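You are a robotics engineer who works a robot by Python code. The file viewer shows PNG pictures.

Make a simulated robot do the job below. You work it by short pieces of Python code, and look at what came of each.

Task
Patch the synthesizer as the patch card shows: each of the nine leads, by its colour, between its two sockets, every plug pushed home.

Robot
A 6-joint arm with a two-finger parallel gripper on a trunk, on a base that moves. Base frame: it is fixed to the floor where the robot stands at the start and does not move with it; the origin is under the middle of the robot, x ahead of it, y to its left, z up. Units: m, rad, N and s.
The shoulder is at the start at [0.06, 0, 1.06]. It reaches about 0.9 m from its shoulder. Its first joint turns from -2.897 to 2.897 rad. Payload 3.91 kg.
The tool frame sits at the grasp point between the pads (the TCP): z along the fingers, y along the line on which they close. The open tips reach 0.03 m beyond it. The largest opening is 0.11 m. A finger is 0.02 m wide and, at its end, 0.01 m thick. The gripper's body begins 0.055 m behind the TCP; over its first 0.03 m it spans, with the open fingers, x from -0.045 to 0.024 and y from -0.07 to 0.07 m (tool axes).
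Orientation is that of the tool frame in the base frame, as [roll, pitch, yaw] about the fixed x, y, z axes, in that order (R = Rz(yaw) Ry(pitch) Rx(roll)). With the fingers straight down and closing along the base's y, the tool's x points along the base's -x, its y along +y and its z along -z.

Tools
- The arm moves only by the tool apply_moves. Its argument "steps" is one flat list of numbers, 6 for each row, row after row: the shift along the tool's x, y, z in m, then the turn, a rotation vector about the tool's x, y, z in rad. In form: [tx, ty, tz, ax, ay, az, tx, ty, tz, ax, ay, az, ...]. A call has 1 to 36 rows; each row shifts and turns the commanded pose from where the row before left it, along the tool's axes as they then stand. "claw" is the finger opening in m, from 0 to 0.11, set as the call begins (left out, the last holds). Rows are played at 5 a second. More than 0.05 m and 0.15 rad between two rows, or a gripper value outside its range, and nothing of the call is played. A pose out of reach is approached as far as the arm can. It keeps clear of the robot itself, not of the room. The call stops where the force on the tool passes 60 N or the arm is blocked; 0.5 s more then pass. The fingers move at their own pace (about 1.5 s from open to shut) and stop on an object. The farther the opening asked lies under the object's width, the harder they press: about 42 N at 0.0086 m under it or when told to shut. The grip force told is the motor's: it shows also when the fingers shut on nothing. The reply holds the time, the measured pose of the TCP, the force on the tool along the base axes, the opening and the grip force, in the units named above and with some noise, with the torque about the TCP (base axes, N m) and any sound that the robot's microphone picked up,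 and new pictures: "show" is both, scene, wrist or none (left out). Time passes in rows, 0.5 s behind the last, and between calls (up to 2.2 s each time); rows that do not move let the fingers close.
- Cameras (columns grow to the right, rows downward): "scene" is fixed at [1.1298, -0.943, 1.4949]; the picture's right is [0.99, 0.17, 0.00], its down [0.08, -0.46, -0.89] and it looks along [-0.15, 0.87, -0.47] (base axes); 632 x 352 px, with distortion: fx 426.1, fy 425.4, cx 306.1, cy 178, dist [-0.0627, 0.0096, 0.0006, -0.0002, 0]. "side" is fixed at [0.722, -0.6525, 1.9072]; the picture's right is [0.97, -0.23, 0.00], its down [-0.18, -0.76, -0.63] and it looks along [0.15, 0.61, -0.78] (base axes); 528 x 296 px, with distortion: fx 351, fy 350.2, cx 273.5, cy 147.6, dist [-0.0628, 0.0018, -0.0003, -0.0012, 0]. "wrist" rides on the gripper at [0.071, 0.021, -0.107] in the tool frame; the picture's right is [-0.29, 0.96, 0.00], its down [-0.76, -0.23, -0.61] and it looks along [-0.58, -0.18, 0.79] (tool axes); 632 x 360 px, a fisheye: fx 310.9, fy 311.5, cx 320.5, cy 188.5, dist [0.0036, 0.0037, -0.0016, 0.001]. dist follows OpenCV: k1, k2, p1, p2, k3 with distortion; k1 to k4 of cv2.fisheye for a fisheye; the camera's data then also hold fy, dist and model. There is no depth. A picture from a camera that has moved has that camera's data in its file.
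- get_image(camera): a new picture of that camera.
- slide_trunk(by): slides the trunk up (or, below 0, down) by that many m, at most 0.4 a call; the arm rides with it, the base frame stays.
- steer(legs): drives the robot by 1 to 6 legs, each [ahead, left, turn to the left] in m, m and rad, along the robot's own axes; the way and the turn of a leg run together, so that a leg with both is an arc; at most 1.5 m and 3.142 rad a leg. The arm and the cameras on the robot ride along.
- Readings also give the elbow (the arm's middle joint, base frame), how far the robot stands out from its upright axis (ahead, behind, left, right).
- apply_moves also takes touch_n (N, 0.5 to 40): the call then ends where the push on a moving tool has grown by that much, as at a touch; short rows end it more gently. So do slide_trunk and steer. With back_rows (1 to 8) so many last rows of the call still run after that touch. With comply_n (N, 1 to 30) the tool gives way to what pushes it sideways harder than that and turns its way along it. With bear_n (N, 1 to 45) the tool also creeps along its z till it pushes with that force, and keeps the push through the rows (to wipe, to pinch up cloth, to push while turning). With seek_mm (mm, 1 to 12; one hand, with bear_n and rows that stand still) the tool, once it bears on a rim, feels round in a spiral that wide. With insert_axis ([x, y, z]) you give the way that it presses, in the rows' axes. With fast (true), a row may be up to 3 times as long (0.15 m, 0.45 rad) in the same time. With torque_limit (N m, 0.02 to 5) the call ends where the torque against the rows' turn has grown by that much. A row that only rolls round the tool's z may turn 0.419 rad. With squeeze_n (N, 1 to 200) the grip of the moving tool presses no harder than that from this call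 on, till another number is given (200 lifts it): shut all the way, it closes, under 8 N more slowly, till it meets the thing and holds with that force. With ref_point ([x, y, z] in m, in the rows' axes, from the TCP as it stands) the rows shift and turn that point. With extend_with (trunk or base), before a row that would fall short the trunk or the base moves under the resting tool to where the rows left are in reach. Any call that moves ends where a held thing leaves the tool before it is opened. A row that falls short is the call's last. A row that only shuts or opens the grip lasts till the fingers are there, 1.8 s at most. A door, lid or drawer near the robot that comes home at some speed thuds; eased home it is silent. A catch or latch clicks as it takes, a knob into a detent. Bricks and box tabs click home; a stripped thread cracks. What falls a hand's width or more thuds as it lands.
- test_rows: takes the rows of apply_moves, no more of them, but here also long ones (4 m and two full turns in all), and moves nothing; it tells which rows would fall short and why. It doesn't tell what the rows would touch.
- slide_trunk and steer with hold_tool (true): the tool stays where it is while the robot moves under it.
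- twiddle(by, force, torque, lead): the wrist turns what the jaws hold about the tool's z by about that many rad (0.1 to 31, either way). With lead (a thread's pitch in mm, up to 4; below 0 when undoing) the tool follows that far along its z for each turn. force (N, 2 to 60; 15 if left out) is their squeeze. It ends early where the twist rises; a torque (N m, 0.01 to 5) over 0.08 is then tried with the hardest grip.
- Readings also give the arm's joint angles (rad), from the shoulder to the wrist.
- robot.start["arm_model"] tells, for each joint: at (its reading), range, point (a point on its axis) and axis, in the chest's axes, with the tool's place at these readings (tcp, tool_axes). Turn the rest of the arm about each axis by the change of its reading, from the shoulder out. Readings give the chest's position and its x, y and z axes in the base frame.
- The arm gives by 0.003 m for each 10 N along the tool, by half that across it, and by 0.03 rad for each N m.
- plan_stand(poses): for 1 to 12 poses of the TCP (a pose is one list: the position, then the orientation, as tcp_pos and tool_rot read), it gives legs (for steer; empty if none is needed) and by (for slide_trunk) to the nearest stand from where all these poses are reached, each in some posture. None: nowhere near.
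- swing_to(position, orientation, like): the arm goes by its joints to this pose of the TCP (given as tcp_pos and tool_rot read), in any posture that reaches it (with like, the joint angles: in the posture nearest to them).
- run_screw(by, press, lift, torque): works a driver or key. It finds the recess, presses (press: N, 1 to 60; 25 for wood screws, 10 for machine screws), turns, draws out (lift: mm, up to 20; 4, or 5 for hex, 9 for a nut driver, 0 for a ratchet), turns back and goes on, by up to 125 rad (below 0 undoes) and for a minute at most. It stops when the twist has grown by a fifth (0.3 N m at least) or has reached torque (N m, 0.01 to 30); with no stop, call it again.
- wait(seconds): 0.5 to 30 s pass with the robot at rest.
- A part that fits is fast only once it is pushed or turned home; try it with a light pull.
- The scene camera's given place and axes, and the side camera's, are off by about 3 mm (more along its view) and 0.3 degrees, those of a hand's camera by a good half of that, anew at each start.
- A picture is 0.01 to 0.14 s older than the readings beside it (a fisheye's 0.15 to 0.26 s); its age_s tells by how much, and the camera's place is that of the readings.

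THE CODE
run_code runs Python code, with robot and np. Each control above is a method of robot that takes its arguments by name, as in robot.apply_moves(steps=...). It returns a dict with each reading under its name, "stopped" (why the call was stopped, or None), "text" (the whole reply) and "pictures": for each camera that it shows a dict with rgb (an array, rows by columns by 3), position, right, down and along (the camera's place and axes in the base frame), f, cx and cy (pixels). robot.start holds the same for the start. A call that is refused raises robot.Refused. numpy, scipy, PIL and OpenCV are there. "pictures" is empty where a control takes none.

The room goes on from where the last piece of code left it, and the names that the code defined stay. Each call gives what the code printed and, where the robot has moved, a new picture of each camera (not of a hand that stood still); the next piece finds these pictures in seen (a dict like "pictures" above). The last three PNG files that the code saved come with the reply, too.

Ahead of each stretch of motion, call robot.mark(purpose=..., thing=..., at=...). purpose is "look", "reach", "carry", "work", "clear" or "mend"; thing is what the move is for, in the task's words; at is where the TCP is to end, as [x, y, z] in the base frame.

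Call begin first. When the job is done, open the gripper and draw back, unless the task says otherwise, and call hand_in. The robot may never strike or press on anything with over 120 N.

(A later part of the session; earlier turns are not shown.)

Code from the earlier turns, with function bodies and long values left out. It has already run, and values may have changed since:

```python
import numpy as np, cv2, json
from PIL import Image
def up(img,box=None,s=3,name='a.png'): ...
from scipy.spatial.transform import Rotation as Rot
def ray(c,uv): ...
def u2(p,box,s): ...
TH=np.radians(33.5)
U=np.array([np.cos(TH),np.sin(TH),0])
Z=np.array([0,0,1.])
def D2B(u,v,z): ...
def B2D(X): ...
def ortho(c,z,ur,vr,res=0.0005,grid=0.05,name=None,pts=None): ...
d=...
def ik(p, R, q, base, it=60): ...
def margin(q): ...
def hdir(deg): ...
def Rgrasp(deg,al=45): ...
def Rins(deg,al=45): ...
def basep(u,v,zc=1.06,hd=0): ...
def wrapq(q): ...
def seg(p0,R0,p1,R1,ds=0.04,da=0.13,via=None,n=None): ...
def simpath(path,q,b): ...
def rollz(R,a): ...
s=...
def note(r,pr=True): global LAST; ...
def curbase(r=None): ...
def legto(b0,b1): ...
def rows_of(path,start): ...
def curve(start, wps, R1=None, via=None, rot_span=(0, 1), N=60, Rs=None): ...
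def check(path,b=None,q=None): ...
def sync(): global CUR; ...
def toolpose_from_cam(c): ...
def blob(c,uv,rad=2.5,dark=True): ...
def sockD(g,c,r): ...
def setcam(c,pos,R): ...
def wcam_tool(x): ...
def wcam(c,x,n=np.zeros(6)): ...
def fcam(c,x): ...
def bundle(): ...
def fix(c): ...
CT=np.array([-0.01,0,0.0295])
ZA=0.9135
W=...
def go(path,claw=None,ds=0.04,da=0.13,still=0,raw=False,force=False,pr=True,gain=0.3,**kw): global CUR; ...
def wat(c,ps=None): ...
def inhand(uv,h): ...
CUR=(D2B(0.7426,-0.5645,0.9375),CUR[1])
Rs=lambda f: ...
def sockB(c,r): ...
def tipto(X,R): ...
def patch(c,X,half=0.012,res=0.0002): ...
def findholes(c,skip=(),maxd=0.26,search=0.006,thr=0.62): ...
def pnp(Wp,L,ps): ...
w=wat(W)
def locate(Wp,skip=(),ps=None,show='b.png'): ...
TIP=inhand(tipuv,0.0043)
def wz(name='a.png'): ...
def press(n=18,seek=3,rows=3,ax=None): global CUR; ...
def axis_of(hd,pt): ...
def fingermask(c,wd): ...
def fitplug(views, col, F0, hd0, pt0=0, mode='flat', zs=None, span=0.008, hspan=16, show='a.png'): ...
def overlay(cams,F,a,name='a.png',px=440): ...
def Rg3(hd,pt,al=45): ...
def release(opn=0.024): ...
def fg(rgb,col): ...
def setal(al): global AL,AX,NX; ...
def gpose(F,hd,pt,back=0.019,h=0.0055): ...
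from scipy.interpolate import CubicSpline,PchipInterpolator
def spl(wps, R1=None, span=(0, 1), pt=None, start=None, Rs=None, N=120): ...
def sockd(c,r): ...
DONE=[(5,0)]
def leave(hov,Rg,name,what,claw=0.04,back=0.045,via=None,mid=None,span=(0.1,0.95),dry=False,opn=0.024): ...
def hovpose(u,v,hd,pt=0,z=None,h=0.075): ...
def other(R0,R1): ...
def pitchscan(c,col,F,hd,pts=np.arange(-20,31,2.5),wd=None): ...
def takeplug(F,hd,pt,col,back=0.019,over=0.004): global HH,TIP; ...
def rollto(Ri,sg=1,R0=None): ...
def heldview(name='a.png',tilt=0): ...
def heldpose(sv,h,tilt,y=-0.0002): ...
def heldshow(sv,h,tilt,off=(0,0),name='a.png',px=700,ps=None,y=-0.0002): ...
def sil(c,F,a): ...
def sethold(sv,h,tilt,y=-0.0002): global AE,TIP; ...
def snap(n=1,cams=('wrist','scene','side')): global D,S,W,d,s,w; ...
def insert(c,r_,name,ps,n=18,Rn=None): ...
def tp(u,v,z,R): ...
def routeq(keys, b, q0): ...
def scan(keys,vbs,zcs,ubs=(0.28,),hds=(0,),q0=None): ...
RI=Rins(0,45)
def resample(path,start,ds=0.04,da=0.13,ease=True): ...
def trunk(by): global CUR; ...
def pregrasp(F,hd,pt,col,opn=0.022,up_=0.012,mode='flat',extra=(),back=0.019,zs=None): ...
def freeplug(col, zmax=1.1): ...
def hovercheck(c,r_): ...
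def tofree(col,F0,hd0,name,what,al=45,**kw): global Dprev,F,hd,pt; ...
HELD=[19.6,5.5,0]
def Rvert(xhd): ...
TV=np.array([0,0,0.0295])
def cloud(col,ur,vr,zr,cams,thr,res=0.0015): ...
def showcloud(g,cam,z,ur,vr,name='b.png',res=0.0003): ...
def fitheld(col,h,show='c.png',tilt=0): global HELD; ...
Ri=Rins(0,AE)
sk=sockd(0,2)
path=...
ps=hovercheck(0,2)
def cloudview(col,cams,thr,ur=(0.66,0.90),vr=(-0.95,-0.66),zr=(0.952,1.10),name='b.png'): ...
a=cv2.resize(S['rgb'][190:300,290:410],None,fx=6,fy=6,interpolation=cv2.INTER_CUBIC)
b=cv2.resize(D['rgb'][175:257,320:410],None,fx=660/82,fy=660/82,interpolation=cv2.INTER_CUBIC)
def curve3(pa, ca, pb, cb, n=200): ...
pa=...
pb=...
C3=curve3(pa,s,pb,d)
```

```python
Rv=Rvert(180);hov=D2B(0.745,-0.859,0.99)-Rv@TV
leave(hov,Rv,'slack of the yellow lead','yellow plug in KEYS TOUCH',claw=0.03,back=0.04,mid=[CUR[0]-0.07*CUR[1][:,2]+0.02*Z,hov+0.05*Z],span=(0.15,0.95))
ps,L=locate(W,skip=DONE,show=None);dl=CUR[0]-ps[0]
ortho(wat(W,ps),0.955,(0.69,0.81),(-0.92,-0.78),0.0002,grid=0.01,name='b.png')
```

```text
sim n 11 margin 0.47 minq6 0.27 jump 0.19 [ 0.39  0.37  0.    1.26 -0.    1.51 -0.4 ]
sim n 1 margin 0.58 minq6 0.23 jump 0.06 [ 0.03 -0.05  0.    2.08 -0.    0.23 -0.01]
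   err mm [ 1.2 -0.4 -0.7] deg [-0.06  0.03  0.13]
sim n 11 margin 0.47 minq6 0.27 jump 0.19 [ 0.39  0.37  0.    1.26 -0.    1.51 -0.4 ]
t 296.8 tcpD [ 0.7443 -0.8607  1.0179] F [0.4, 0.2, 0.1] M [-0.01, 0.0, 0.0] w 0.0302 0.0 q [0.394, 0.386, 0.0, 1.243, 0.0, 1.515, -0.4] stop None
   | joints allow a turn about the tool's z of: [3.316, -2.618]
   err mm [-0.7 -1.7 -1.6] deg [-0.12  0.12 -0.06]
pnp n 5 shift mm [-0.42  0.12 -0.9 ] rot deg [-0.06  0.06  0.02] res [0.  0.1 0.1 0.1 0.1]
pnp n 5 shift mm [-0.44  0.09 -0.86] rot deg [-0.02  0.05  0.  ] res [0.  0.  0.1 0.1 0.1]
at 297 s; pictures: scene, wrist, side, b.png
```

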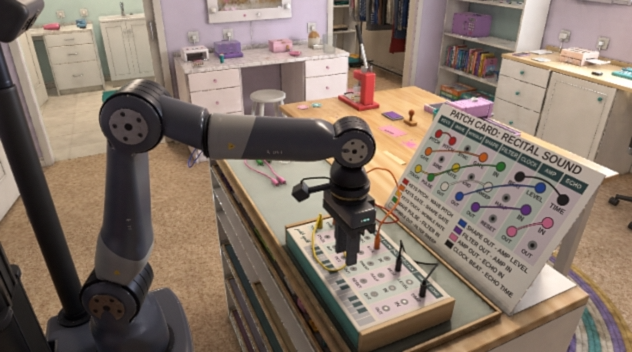

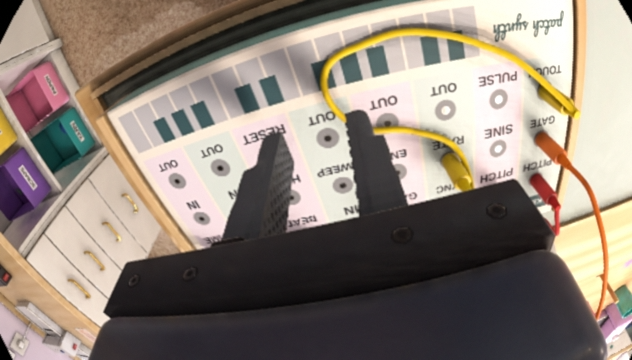

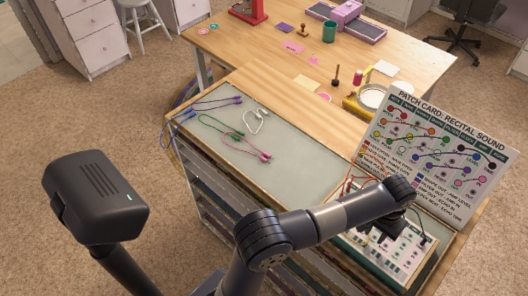

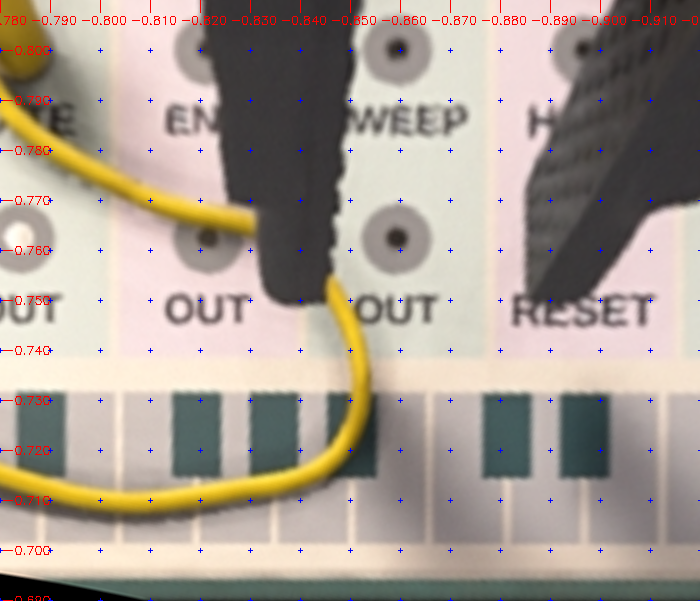

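```python
t=D2B(0.735,-0.8515,0.954)+dl-Rv@TV
r=go([(t+0.028*Z,Rv),(t+0.016*Z,Rv)],raw=True,claw=0.018,pr=False)
r=go([(t+z*Z,Rv) for z in(0.010,0.005,0.002,0.0)],raw=True,touch_n=3)
assert (CUR[0]-t)[2]<0.002
r=go([(CUR[0]+0.0005*Z,CUR[1])],raw=True,claw=0.0,squeeze_n=15,still=2,gain=0)
assert r['width']>0.001
path=spl([(0.74,-0.84,1.01),(0.755,-0.80,1.08),(0.772,-0.735,1.115),(0.785,-0.655,1.065),(0.79,-0.622,0.99)],None,pt=TV)
robot.mark(purpose='carry',thing='slack of the yellow lead, off to the left',at=list(map(float,path[-1][0])))
r=go(path,ds=0.025,still=1);snap();up(S['rgb'],(270,160,420,290),6,'a.png')
```

```text
sim n 2 margin 0.52 minq6 1.45 jump 0.07 [ 0.38  0.35  0.    1.34 -0.    1.45 -0.39]
   err mm [ 0.7 -1.7 -0.9] deg [-0.12  0.12 -0.06]
sim n 4 margin 0.58 minq6 1.4 jump 0.03 [ 0.38  0.36  0.    1.38 -0.    1.4  -0.39]
t 299.0 tcpD [ 0.7353 -0.8517  0.9838] F [1.0, 1.1, 3.0] M [0.06, -0.04, 0.0] w 0.0185 0.1 q [0.384, 0.375, 0.0, 1.358, 0.0, 1.41, -0.391] stop None
   | joints allow a turn about the tool's z of: [3.316, -2.618]
   err mm [-0.1 -0.2 -0.6] deg [-0.09  0.08 -0.06]
sim n 1 margin 0.6 minq6 1.4 jump 0.02 [ 0.38  0.36  0.    1.38 -0.    1.4  -0.39]
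t 301.0 tcpD [ 0.7355 -0.8516  0.9838] F [-1.2, -0.1, 2.0] M [-0.03, 0.0, -0.02] w 0.0032 17.7 q [0.384, 0.377, 0.0, 1.356, -0.002, 1.412, -0.389] stop None
   | mean force: [-0.33, 0.3, 1.16]
   | joints allow a turn about the tool's z of: [3.316, -2.618]
   err mm [ 0.1  0.  -0.9] deg [-0.1   0.1  -0.04]
sim n 18 margin 0.13 minq6 1.43 jump 0.07 [-0.15  0.42  0.    1.2  -0.    1.53  0.15]
t 305.1 tcpD [ 0.7906 -0.6224  1.0203] F [1.4, -1.4, 0.5] M [-0.05, -0.04, -0.03] w 0.0032 17.2 q [-0.145, 0.428, 0.0, 1.178, 0.003, 1.536, 0.141] stop None
   | joints allow a turn about the tool's z of: [2.793, -3.142]
   err mm [ 0.6 -0.4  0.8] deg [0.06 0.2  0.01]
at 305 s; pictures: scene, wrist, side, a.png
```

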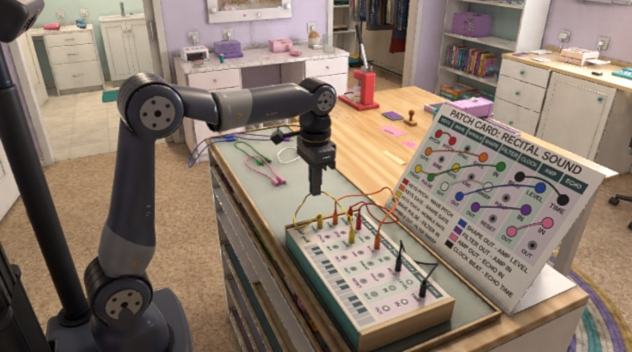

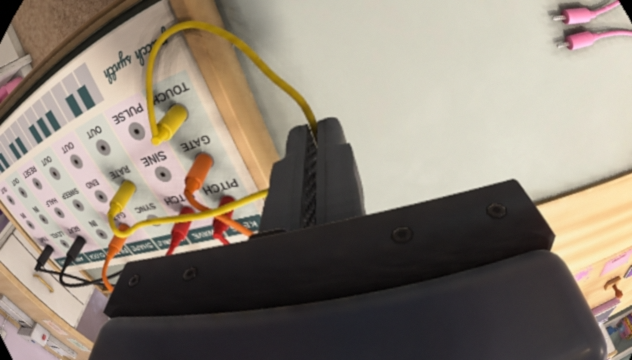

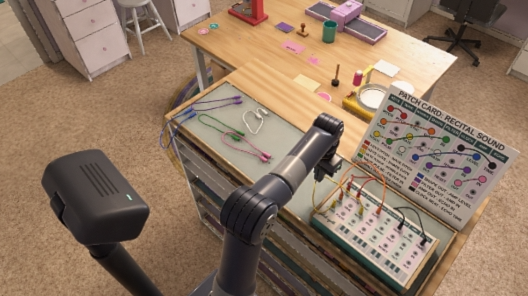

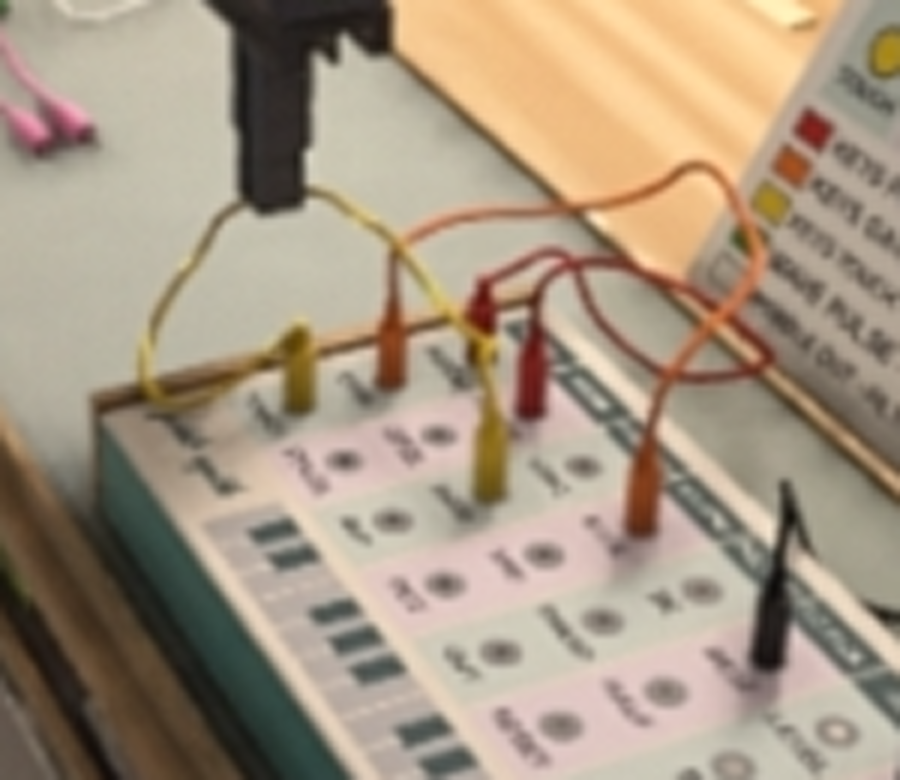

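```python
kg=[tp(0.80,-0.5,1.1,Rgrasp(-85)),tp(0.803,-0.28,0.914,Rgrasp(-85)),tp(0.80,-0.36,1.24,RI),tp(0.763,-0.7455,0.94,RI),tp(0.73,-0.43,0.914,Rgrasp(100)),tp(0.70,-0.85,1.1,RI),tp(0.93,-0.93,1.1,RI),tp(0.84,-0.86,0.94,RI)]
scan(kg,(-0.42,-0.48,-0.54,-0.6),(0.92,0.96,1.0,1.04),ubs=(0.28,0.32),q0=np.array([0,0.6,0,1.3,-0.6,1.3,-1]))
print('white')
kw_=[tp(0.85,-0.4,1.1,Rgrasp(-100)),tp(0.94,-0.265,0.914,Rgrasp(-100)),tp(0.82,-0.36,1.24,RI)]
scan(kw_,(-0.25,-0.32,-0.4,-0.48),(0.96,1.0,1.04),ubs=(0.28,0.32),q0=np.array([0,0.6,0,1.3,-0.6,1.3,-1]))
```

```text
0.28 0 -0.42 z0.92 m-9.00 s0.00 j9.00 | z0.96 m-9.00 s0.00 j9.00 | z1.00 m-9.00 s0.00 j9.00 | z1.04 m-9.00 s0.00 j9.00
0.28 0 -0.48 z0.92 m-9.00 s0.00 j9.00 | z0.96 m-0.05 s0.69 j0.49 | z1.00 m0.28 s0.60 j0.31 | z1.04 m0.35 s0.50 j0.30
0.28 0 -0.54 z0.92 m-0.00 s0.68 j0.34 | z0.96 m0.07 s0.59 j0.30 | z1.00 m0.14 s0.49 j0.33 | z1.04 m0.21 s0.39 j0.37
0.28 0 -0.6 z0.92 m-0.24 s0.58 j0.30 | z0.96 m-0.13 s0.48 j0.35 | z1.00 m-0.05 s0.38 j0.42 | z1.04 m0.02 s0.27 j0.47
0.32 0 -0.42 z0.92 m-9.00 s0.00 j9.00 | z0.96 m-9.00 s0.00 j9.00 | z1.00 m-0.05 s0.75 j0.48 | z1.04 m0.24 s0.66 j0.31
0.32 0 -0.48 z0.92 m0.04 s0.83 j0.44 | z0.96 m0.25 s0.74 j0.29 | z1.00 m0.32 s0.65 j0.27 | z1.04 m0.39 s0.55 j0.29
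0.32 0 -0.54 z0.92 m0.04 s0.74 j0.27 | z0.96 m0.12 s0.64 j0.30 | z1.00 m0.19 s0.54 j0.32 | z1.04 m0.26 s0.43 j0.35
0.32 0 -0.6 z0.92 m-0.13 s0.63 j0.30 | z0.96 m-0.04 s0.53 j0.35 | z1.00 m0.03 s0.41 j0.40 | z1.04 m0.09 s0.30 j0.48
white
0.28 0 -0.25 z0.96 m0.17 s1.23 j0.10 | z1.00 m0.24 s1.11 j0.11 | z1.04 m0.29 s1.00 j0.11
0.28 0 -0.32 z0.96 m0.01 s1.20 j0.16 | z1.00 m0.09 s1.08 j0.16 | z1.04 m0.15 s0.96 j0.16
0.28 0 -0.4 z0.96 m-9.00 s0.00 j9.00 | z1.00 m-9.00 s0.00 j9.00 | z1.04 m-9.00 s0.00 j9.00
0.28 0 -0.48 z0.96 m-9.00 s0.00 j9.00 | z1.00 m-9.00 s0.00 j9.00 | z1.04 m-9.00 s0.00 j9.00
0.32 0 -0.25 z0.96 m0.24 s1.25 j0.09 | z1.00 m0.32 s1.13 j0.09 | z1.04 m0.39 s1.02 j0.10
0.32 0 -0.32 z0.96 m0.14 s1.21 j0.10 | z1.00 m0.21 s1.09 j0.10 | z1.04 m0.27 s0.98 j0.11
0.32 0 -0.4 z0.96 m-0.06 s1.21 j0.17 | z1.00 m0.02 s1.09 j0.17 | z1.04 m0.08 s0.98 j0.17
0.32 0 -0.48 z0.96 m-9.00 s0.00 j9.00 | z1.00 m-9.00 s0.00 j9.00 | z1.04 m-9.00 s0.00 j9.00
at 305 s; pictures: none, as the robot has not moved
```

```python
Rl=Rot.from_rotvec(-U*np.radians(42)).as_matrix()@CUR[1];print(B2D(Rl[:,2]))
r=go(spl([(0.797,-0.628,0.982)],Rl,(0,1),pt=TV),pr=False)
robot.mark(purpose='clear',thing='slack of the yellow lead',at=list(map(float,CUR[0]-0.09*Rl[:,2])))
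p0=CUR[0]
r=go([(p0-k*Rl[:,2],Rl) for k in(0.0,0.005,0.025,0.055,0.08,0.09)],raw=True,claw=0.04,squeeze_n=200,still=2);snap();up(S['rgb'],(270,160,420,290),6,'a.png')
```

```text
[-0.0013 -0.6686 -0.7436]
sim n 8 margin 0.27 minq6 1.54 jump 0.11 [-0.45  0.6   0.    1.14 -0.66  1.73  0.45]
   err mm [ 2.2  1.5 -1.3] deg [ 0.27 -0.02 -0.23]
sim n 6 margin 0.03 minq6 1.74 jump 0.09 [-0.55  0.66  0.    0.84 -0.67  1.98  0.38]
t 309.5 tcpD [ 0.7977 -0.5479  1.0701] F [0.3, 0.8, 0.0] M [0.03, -0.03, -0.01] w 0.0402 0.1 q [-0.545, 0.658, 0.0, 0.84, -0.674, 1.979, 0.375] stop None
   | mean force: [0.12, -0.16, 0.19]
   | joints allow a turn about the tool's z of: [2.618, -3.316]
   err mm [-0.1 -0.3 -0.4] deg [ 0.17 -0.08 -0.23]
at 310 s; pictures: scene, wrist, side, a.png
```

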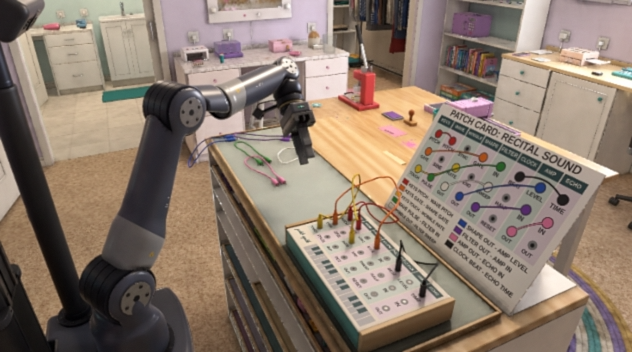

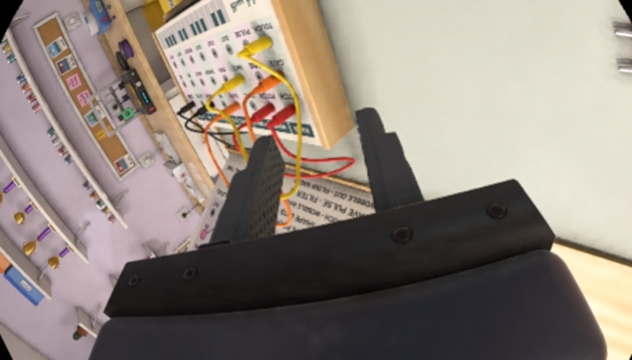

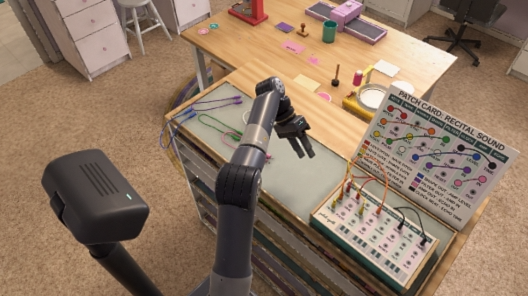

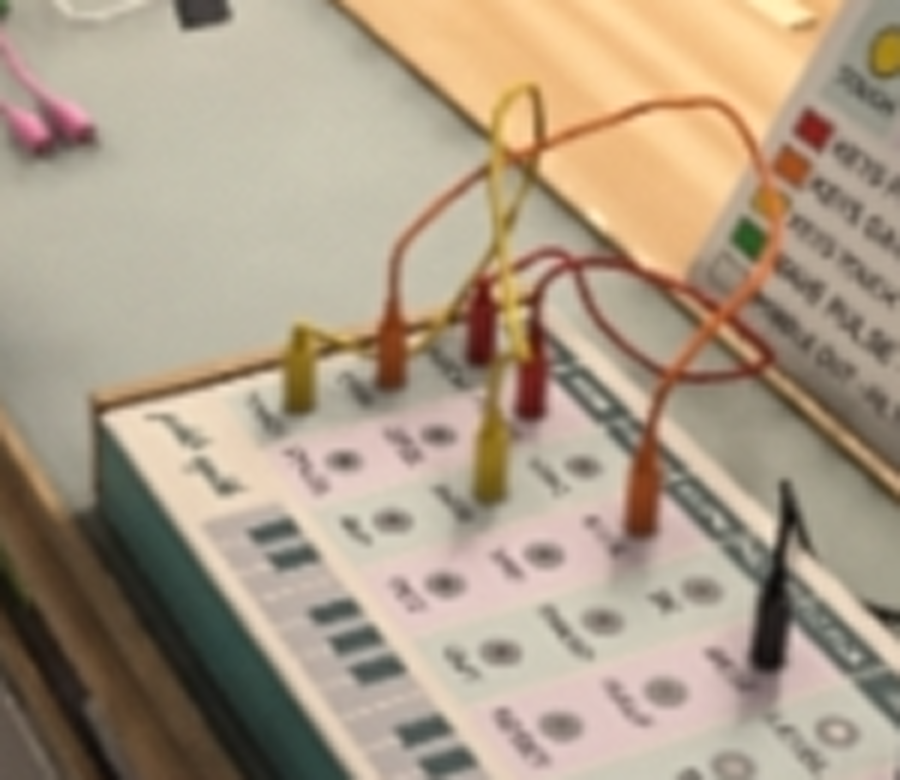

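```python
def moveb(u,v,hd=0):
    global CUR
    b0=curbase();r=note(robot.steer(legs=[legto(b0,basep(u,v,hd=hd))]));sync();b=curbase();print('base',B2D([b[0],b[1],0]),np.degrees(b[2]-TH))
setal(45);hov,Rg=hovpose(0.795,-0.25,-86)
robot.mark(purpose='reach',thing='green lead, first plug',at=list(map(float,hov-0.075*Z)))
trunk(0.10);moveb(0.305,-0.50)
r=go(curve(CUR,[hov+0.06*Z,hov],Rg,rot_span=(0,0.9)),claw=0.06,still=2);snap()
ortho(w,ZA,(0.71,0.86),(-0.33,-0.17),0.0002,grid=0.01,name='a.png')
```

```text
t 311.3 tcpD [ 0.7966 -0.5481  1.1705] F [0.2, 0.6, -0.6] M [-0.03, -0.02, -0.01] w 0.0402 0.0 q [-0.545, 0.658, 0.0, 0.834, -0.674, 1.983, 0.372] stop None
   err mm [-1.1973 -0.4065  0.1499]
t 313.1 tcpD [ 0.8195 -0.3525  1.171 ] F [-0.8, -0.5, -0.3] M [0.0, 0.01, 0.02] w 0.0402 0.2 q [-0.545, 0.658, 0.0, 0.831, -0.675, 1.986, 0.37] stop None
base [ 0.3002 -0.4992  0.    ] 0.24721413320548366
sim n 15 margin 0.02 minq6 1.84 jump 0.1 [-0.76  0.92  0.    0.9  -0.6   1.84 -0.88]
Traceback (most recent call last):
  File "code84", line 8, in <module>
    r=go(curve(CUR,[hov+0.06*Z,hov],Rg,rot_span=(0,0.9)),claw=0.06,still=2);snap()
  File "code18", line 6, in go
    if not force: assert qq is not None and w>0.02 and j<0.8,'path not good'
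                         ^^^^^^^^^^^^^^^^^^^^^^^^^^^^^^^^^^^
AssertionError: path not good
at 313 s; pictures: scene, wrist, side
```

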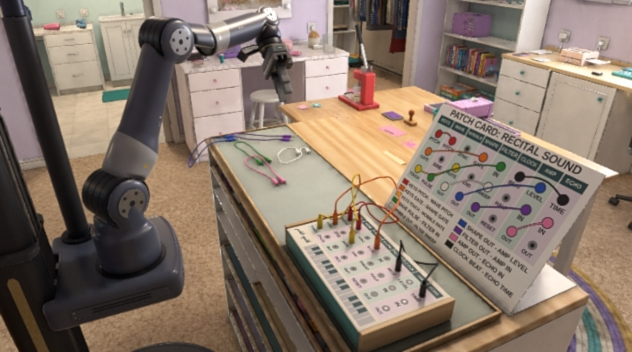

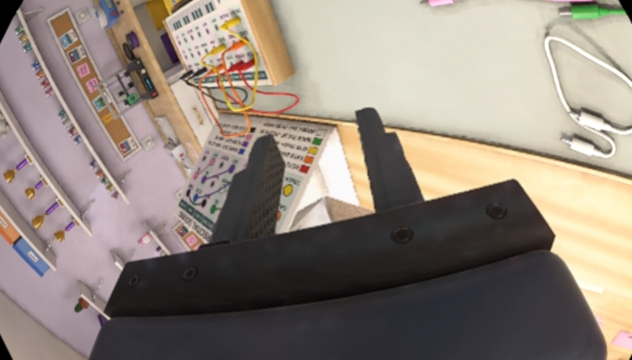

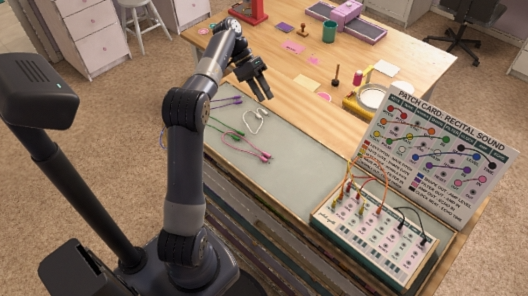

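```python
r=go(curve(CUR,[CUR[0]-0.10*Z-0.02*U,hov+0.03*Z,hov],Rg,rot_span=(0,0.9)),claw=0.06,still=2);snap()
ortho(w,ZA,(0.71,0.86),(-0.33,-0.17),0.0002,grid=0.01,name='a.png')
```

```text
sim n 15 margin 0.03 minq6 1.84 jump 0.11 [-0.76  0.92  0.    0.9  -0.6   1.84 -0.88]
t 316.7 tcpD [ 0.7953 -0.2372  1.0104] F [-0.4, -0.5, 0.1] M [0.02, 0.02, -0.01] w 0.0603 0.1 q [-0.757, 0.902, 0.0, 0.92, -0.599, 1.834, -0.88] stop None
   | mean force: [0.08, 0.05, 0.01]
   | joints allow a turn about the tool's z of: [3.84, -2.094]
   err mm [ 1.2 -1.  -0.5] deg [-0.01 -0.14 -0.22]
at 317 s; pictures: scene, wrist, side, a.png
```

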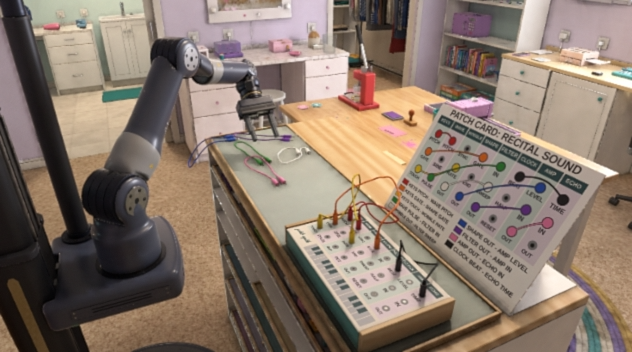

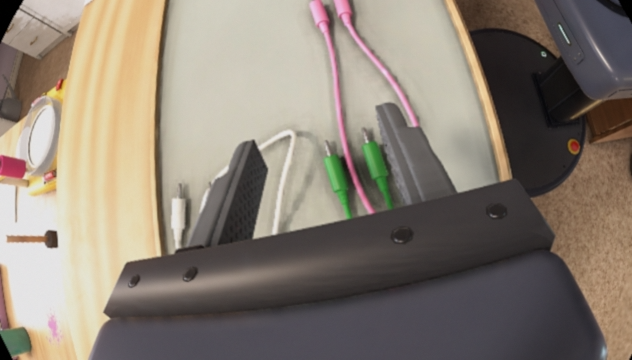

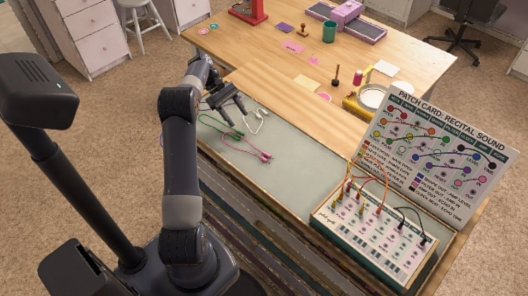

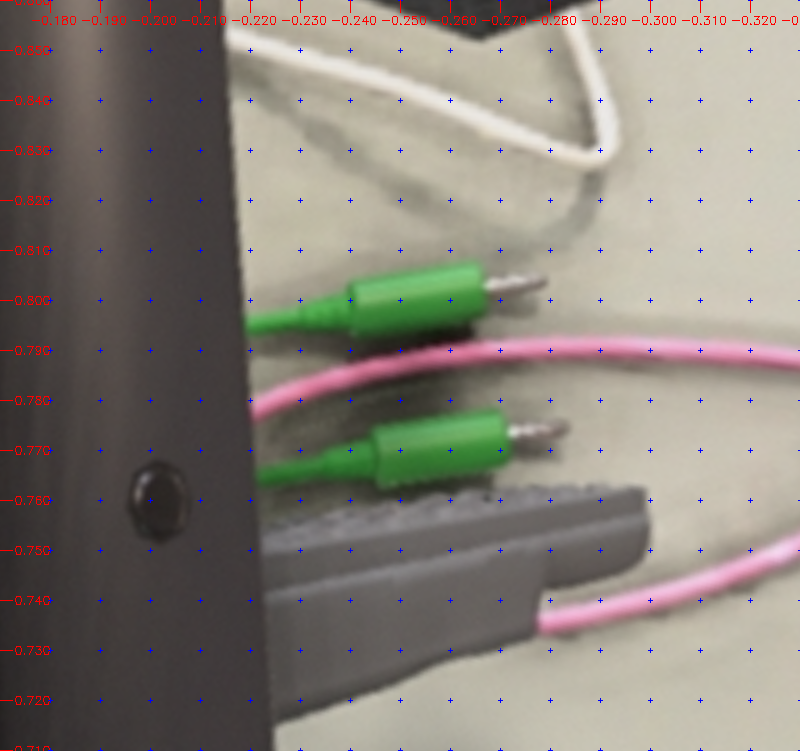

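```python
F,hd,pt=fitplug([(w,0.06)],'green',(0.803,-0.267,ZA),-82,0,'flat',span=0.002,hspan=0,show=None)
p,R=gpose(F,hd,0);a=hdir(hd);yv=np.cross(Z,a)  # yv points away from the pink cable
print(B2D(yv),B2D(p+R@CT))
A_=p+0.056*a+0.0065*yv;print('start corner',B2D(A_+R@CT))
r=go(curve(CUR,[A_+0.04*Z,A_+0.008*Z],R,rot_span=(0,0.6)),claw=0.017,ds=0.025,gain=0.15,pr=False)
r=go([(A_+z*Z,R) for z in np.arange(0.004,-0.0041,-0.001)],raw=True,touch_n=2.5);dz=(CUR[0]-A_)[2];print('touch',dz*1000)
snap(cams=('wrist',));ortho(w,ZA,(0.75,0.85),(-0.35,-0.24),0.0002,grid=0.01,name='a.png')
```

```text
plug front [ 0.8024 -0.2655  0.9135] heading -80.2 pitch 0.0 score 22.7
[0.9854 0.17   0.    ] [ 0.7992 -0.2468  0.908 ]
start corner [ 0.8151 -0.3009  0.908 ]
sim n 6 margin 0.2 minq6 1.57 jump 0.08 [-0.69  0.92  0.    1.12 -0.66  1.57 -0.88]
   err mm [-1.  -0.1 -0.4] deg [ 0.1   0.01 -0.09]
sim n 9 margin 0.45 minq6 1.55 jump 0.02 [-0.69  0.93  0.    1.13 -0.66  1.55 -0.87]
t 320.2 tcpD [ 0.8127 -0.2882  0.9361] F [-0.7, 0.1, 0.2] M [-0.03, 0.04, 0.01] w 0.0167 0.0 q [-0.684, 0.913, 0.0, 1.147, -0.66, 1.545, -0.873] stop stopped in row 7: the force on the tool changed by as much as was asked; the commanded pose now lies on the row's line, as far along as the tool got
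   | joints allow a turn about the tool's z of: [3.84, -2.094]
   | stopped in row 7: the force on the tool changed by as much as was asked; the commanded pose now lies on the row's line, as far along as the tool got
   err mm [-0.  -1.   4.2] deg [ 0.1   0.01 -0.09]
touch 0.1697188998878163
at 320 s; pictures: scene, wrist, side, a.png
```

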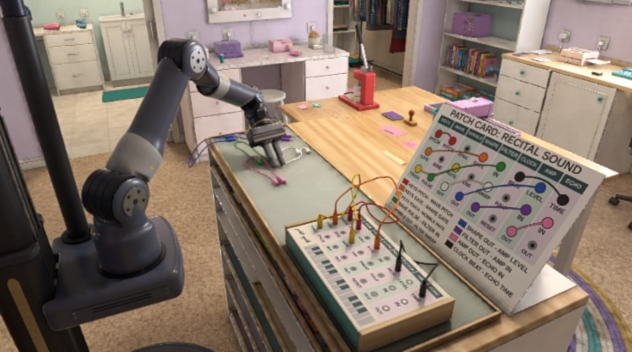

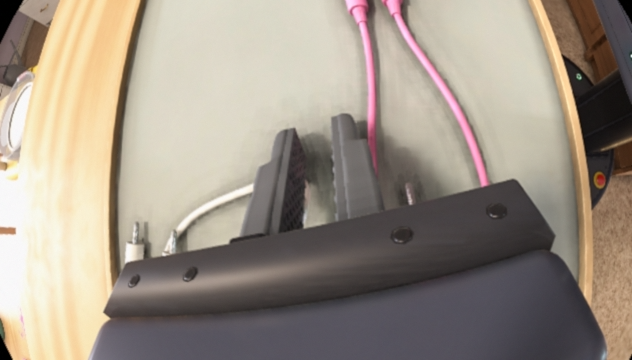

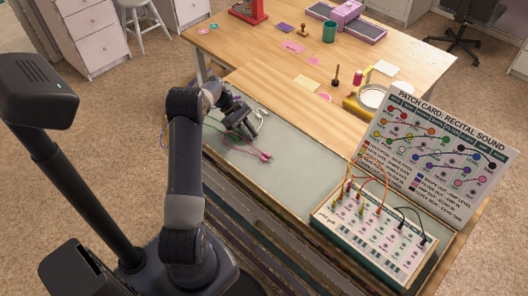

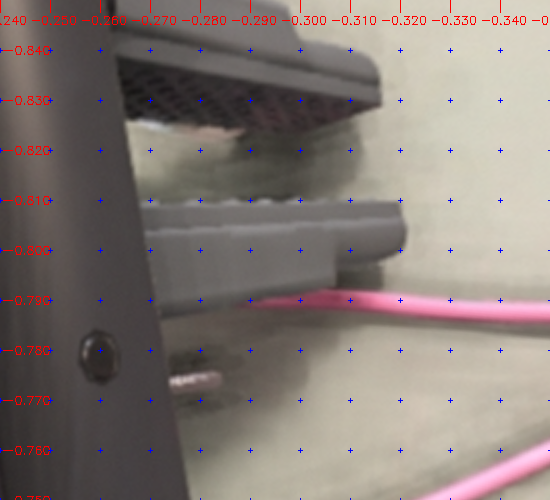

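```python
zz=(dz+0.0006)*Z
pts=[p+0.054*a+0.001*yv,p+0.048*a-0.004*yv,p+0.040*a-0.003*yv,p+0.030*a-0.001*yv,p+0.020*a,p+0.010*a+0.0005*yv,p+0.003*a+0.0008*yv,p+0.0008*yv]
r=go([(x+zz,R) for x in pts],raw=True,still=2,gain=0);snap()
F2,hd2,_=fitplug([(w,0.017)],'green',B2D(F),hd,0,'flat',span=0.004,hspan=8,show=None)
up(W['rgb'],(240,60,420,220),4,'a.png')
```

```text
sim n 8 margin 0.36 minq6 1.55 jump 0.03 [-0.78  0.99  0.    1.01 -0.62  1.65 -0.85]
t 322.3 tcpD [ 0.7984 -0.2333  0.9383] F [0.0, -0.7, -0.4] M [0.03, 0.0, 0.01] w 0.0168 0.0 q [-0.775, 0.972, 0.0, 1.023, -0.62, 1.644, -0.846] stop None
   | mean force: [0.58, 0.52, 0.23]
   | joints allow a turn about the tool's z of: [3.84, -2.094]
   err mm [ 0.7 -0.2  1.6] deg [ 0.1   0.01 -0.09]
plug front [ 0.8021 -0.2659  0.9135] heading -80.4 pitch 0.0 score 13.6
at 324 s; pictures: scene, wrist, side, a.png
```

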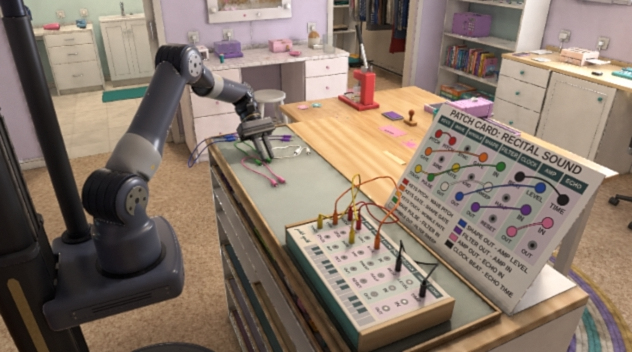

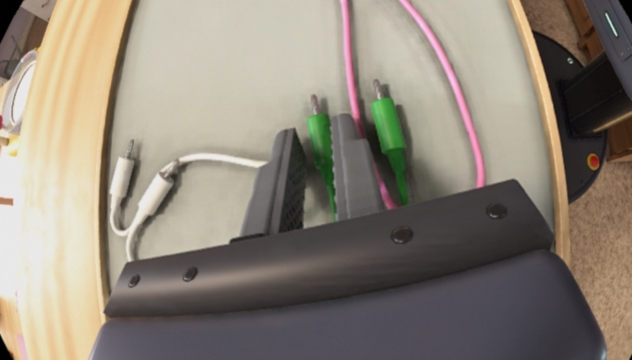

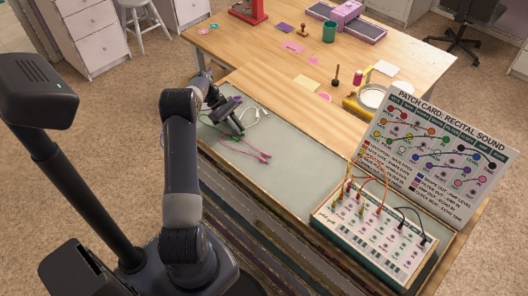

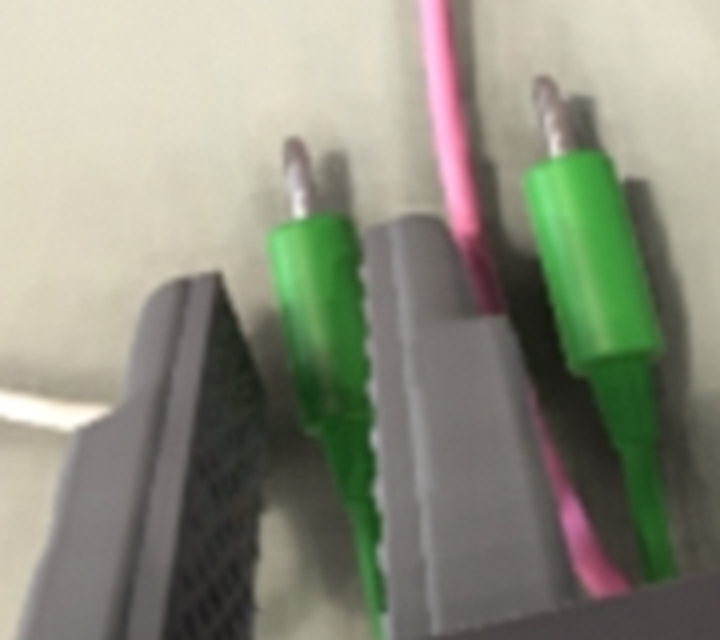

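```python
def closeon(col,hold=None):
    r=go([CUR],raw=True,claw=0.0,still=1,gain=0.0);snap();fitheld(col,0.0057);return 0.009<r['width']<0.0115
r=go([(CUR[0]-0.0008*k*Z,CUR[1]) for k in range(1,6)],raw=True,touch_n=2.5);print('touch',(CUR[0]-p)[2]*1000)
print(closeon('green'))
```

```text
sim n 5 margin 0.36 minq6 1.64 jump 0.02 [-0.78  1.    0.    1.01 -0.62  1.64 -0.84]
t 325.1 tcpD [ 0.798  -0.2342  0.936 ] F [-0.9, 0.2, -0.7] M [-0.01, 0.01, 0.0] w 0.0167 0.1 q [-0.773, 0.976, 0.0, 1.021, -0.621, 1.641, -0.846] stop stopped in row 5: the force on the tool changed by as much as was asked; the commanded pose now lies on the row's line, as far along as the tool got
   | joints allow a turn about the tool's z of: [3.84, -2.094]
   | stopped in row 5: the force on the tool changed by as much as was asked; the commanded pose now lies on the row's line, as far along as the tool got
   err mm [ 0.4 -1.2  3.3] deg [ 0.1   0.01 -0.09]
touch 0.06928214337653671
sim n 1 margin 0.36 minq6 1.65 jump 0.01 [-0.78  0.99  0.    1.01 -0.62  1.65 -0.85]
t 325.8 tcpD [ 0.7981 -0.2347  0.9359] F [0.6, 0.5, 0.2] M [0.0, 0.01, -0.03] w 0.0102 42.0 q [-0.773, 0.977, 0.0, 1.021, -0.621, 1.642, -0.846] stop None
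   | mean force: [-0.25, -0.26, 0.68]
   | joints allow a turn about the tool's z of: [3.84, -2.094]
   err mm [ 0.4 -1.3 -0.1] deg [ 0.02  0.06 -0.15]
held: front 19.5 mm, y -0.32 mm, yaw 0.2 deg, score 6.7
True
at 326 s; pictures: scene, wrist, side, c.png
```

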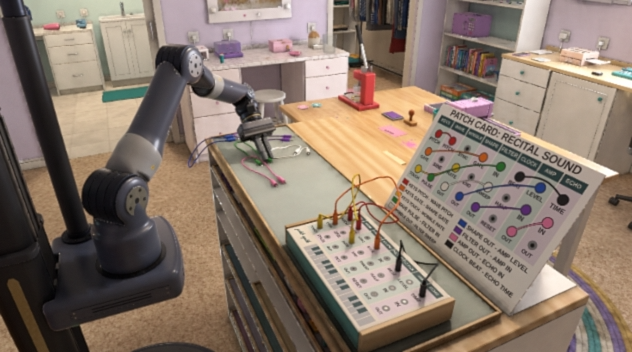

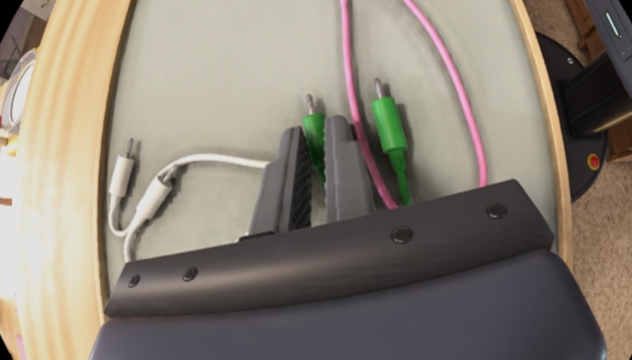

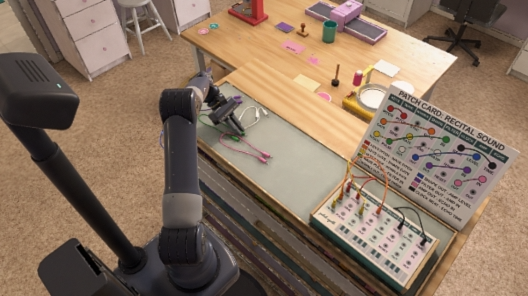

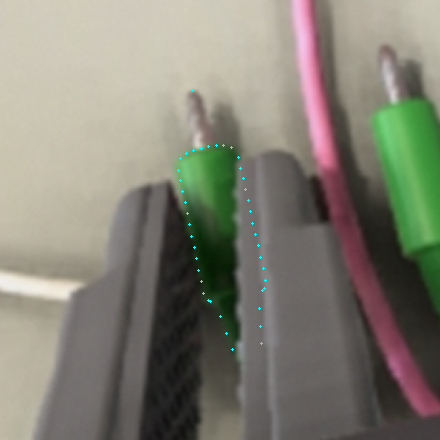

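```python
Ri=Rins(0,AE)
path=spl([(0.803,-0.285,0.96),(0.79,-0.24,1.06),(0.775,-0.14,1.17),(0.775,-0.135,1.26)],Ri,(0.12,0.85))
robot.mark(purpose='carry',thing='green lead, first plug to WAVE PULSE',at=list(map(float,sockB(1,2)-Ri@TIP)))
r=go(path,da=0.14,ds=0.03,still=2);snap();off=freeplug('green')
```

```text
sim n 22 margin 0.3 minq6 1.28 jump 0.14 [-0.97  0.4   0.    0.83 -0.63  1.43  0.91]
t 330.7 tcpD [ 0.7524 -0.1339  1.3071] F [0.8, 0.0, -0.2] M [0.01, 0.02, -0.05] w 0.0106 42.2 q [-0.969, 0.391, 0.0, 0.838, -0.63, 1.433, 0.901] stop None
   | mean force: [0.13, -0.27, -0.38]
   | joints allow a turn about the tool's z of: [2.094, -3.84]
   err mm [-0.2  0.9  0.2] deg [-0.3   0.04  0.05]
free plug [ 0.8099 -0.0968  1.038 ] offset from held tip [ 0.035  0.038 -0.222]
at 333 s; pictures: scene, wrist, side, a.png
```

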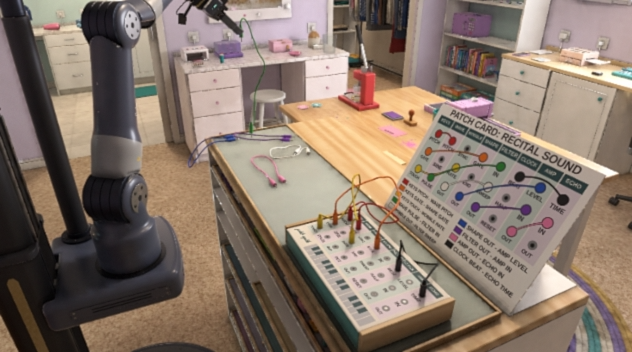

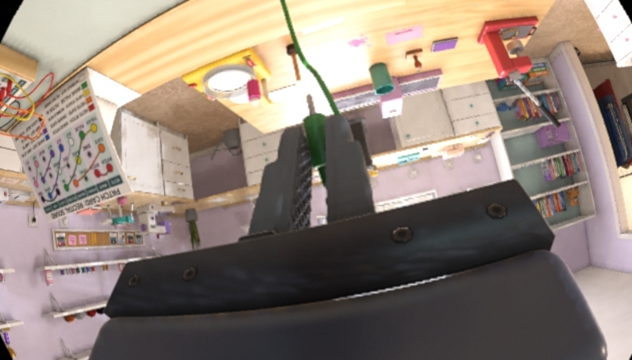

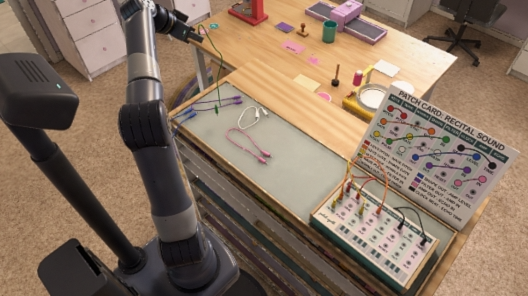

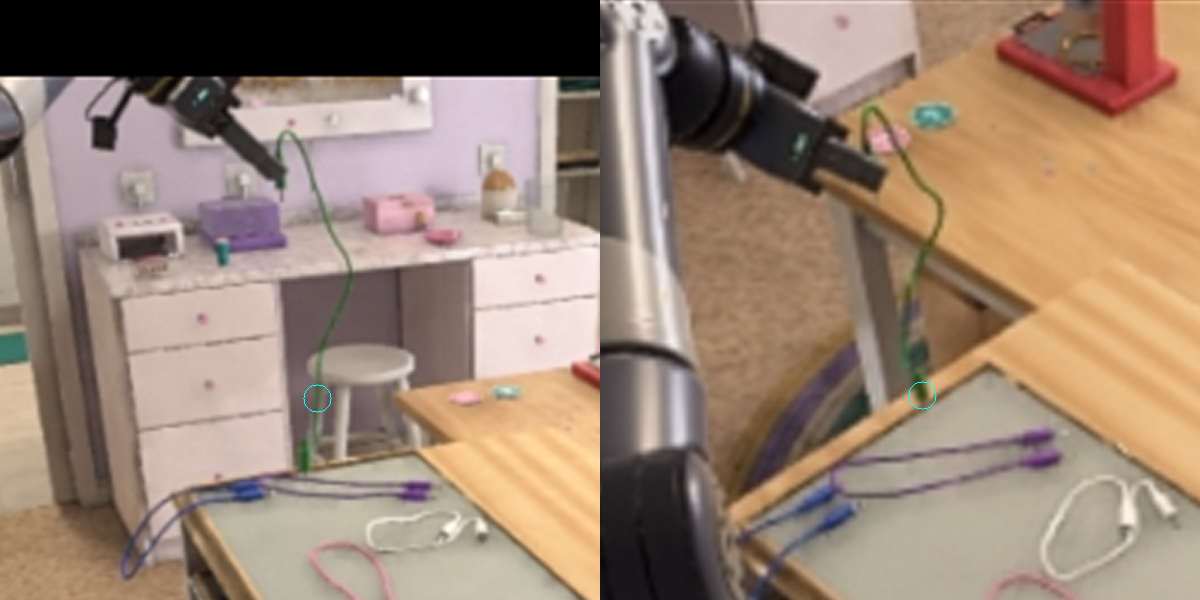

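```python
sk=sockd(1,2)
p0=spl([(0.79,-0.28,1.265),(0.80,-0.44,1.25)],Ri)
p1=spl([(0.80,-0.452,1.22),(0.80,-0.455,1.19),(0.797,-0.465,1.15)],start=p0[-1])
p2=spl([(0.77,-0.53,1.085),(0.72,-0.66,1.02),(0.722,-0.735,0.995),sk+[-0.008,0.001,0.02],sk+[0,0,0.007]],start=p1[-1])
pa=resample(p0,CUR,ds=0.03)+resample(p1,p0[-1],ds=0.015,ease=False)+resample(p2,p1[-1],ds=0.026)[1:]
r=go(pa,raw=True,still=2);ps=hovercheck(1,2)
```

```text
sim n 36 margin 0.59 minq6 0.55 jump 0.19 [ 0.81  0.32  0.    1.88  1.07  0.62 -1.61]
t 344.4 tcpD [ 0.7408 -0.7455  1.0058] F [0.8, -0.1, -0.1] M [0.0, -0.01, -0.01] w 0.0105 42.1 q [0.812, 0.328, 0.0, 1.88, 1.07, 0.62, -1.614] stop None
   | joints allow a turn about the tool's z of: [4.538, -1.396]
   err mm [-0.2 -0.4 -1.6] deg [ 0.01  0.03 -0.1 ]
t 345.2 tcpD [ 0.7407 -0.7456  1.0057] F [-0.7, -0.5, 0.2] M [-0.02, -0.01, -0.01] w 0.0105 42.4 q [0.813, 0.328, 0.0, 1.88, 1.07, 0.62, -1.614] stop None
   | joints allow a turn about the tool's z of: [4.538, -1.396]
   err mm [-0.3 -0.5 -1.7] deg [ 0.01  0.03 -0.21]
pnp n 5 shift mm [-0.74  0.13 -0.83] rot deg [ 0.1   0.01 -0.07] res [0.1 0.1 0.  0.1 0.1]
pnp n 6 shift mm [-0.89  0.13 -0.79] rot deg [ 0.11  0.   -0.04] res [0.  0.1 0.  0.2 0.  0. ]
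tip-socket mm [-0.9785  0.0423  5.6934]
at 347 s; pictures: scene, wrist, side, b.png, a.png
```

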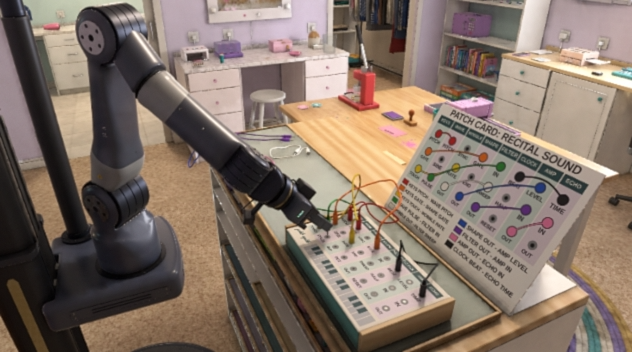

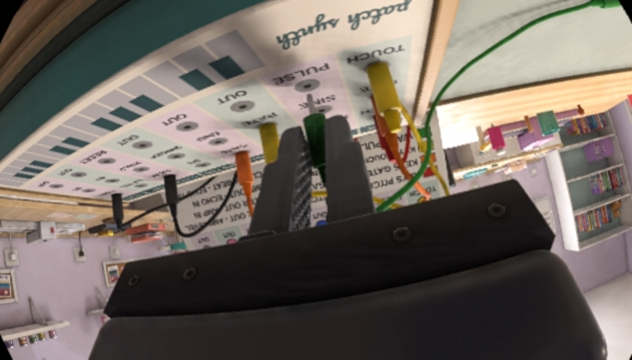

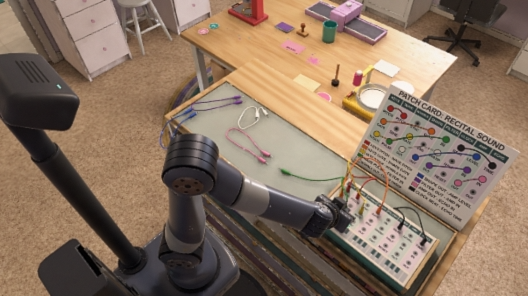

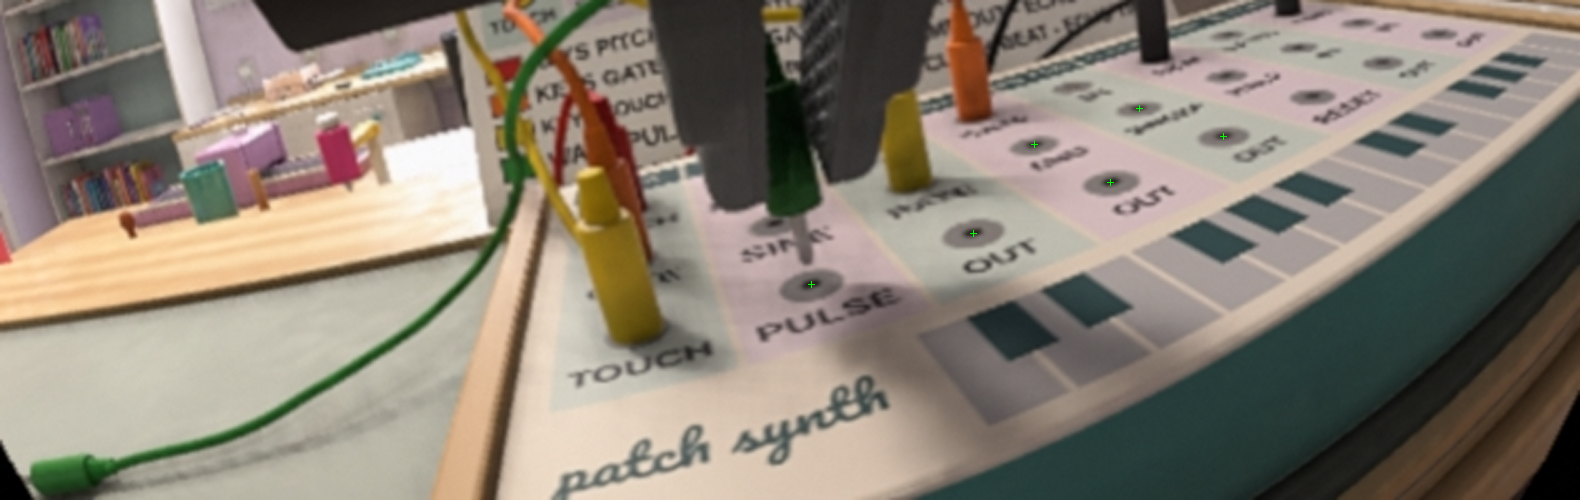

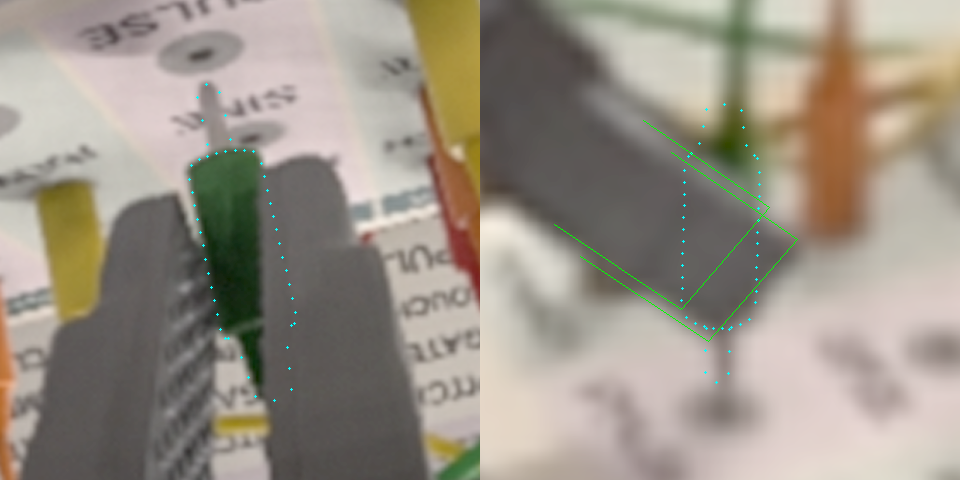

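```python
HELD[1]=5.0;sethold(*HELD)
r=insert(1,2,'green plug into WAVE PULSE',ps)
ortho(d,ZA,(0.68,0.97),(-0.75,-0.35),0.0005,grid=0.025,name='a.png')
```

```text
sim n 2 margin 0.77 minq6 0.61 jump 0.01 [ 0.81  0.33  0.    1.89  1.09  0.61 -1.63]
   err mm [-0.8 -0.8 -0.4] deg [ 0.04  0.04 -0.11]
t 354.3 tcpD [ 0.7407 -0.745   0.9857] F [-3.6, 0.2, 2.2] M [0.01, 0.06, 0.06] w 0.0105 41.6 q [0.838, 0.379, 0.0, 1.925, 1.286, 0.62, -1.868] stop stopped in row 3: it sank and bears again, or is held from two sides; the commanded pose is now the measured one
   | mean force: [-1.19, -0.06, 6.67]
   | joints allow a turn about the tool's z of: [4.887, -1.047]
   | the tool went since the first touch: [-0.0011, -0.0011, -0.0074]
   | heard: snap
   | stopped in row 3: it sank and bears again, or is held from two sides; the commanded pose is now the measured one
moved mm [  0.0516   1.165  -15.6   ]
pnp n 1 shift mm [-0.46 -0.68 -0.58] rot deg [ 0.  0. -0.] res [0.]
pnp n 1 shift mm [-0.46 -0.68 -0.58] rot deg [ 0.  0. -0.] res [0.]
tip-socket mm [  2.2799  -0.3409 -13.9561]
at 357 s; pictures: scene, wrist, side, a.png
```

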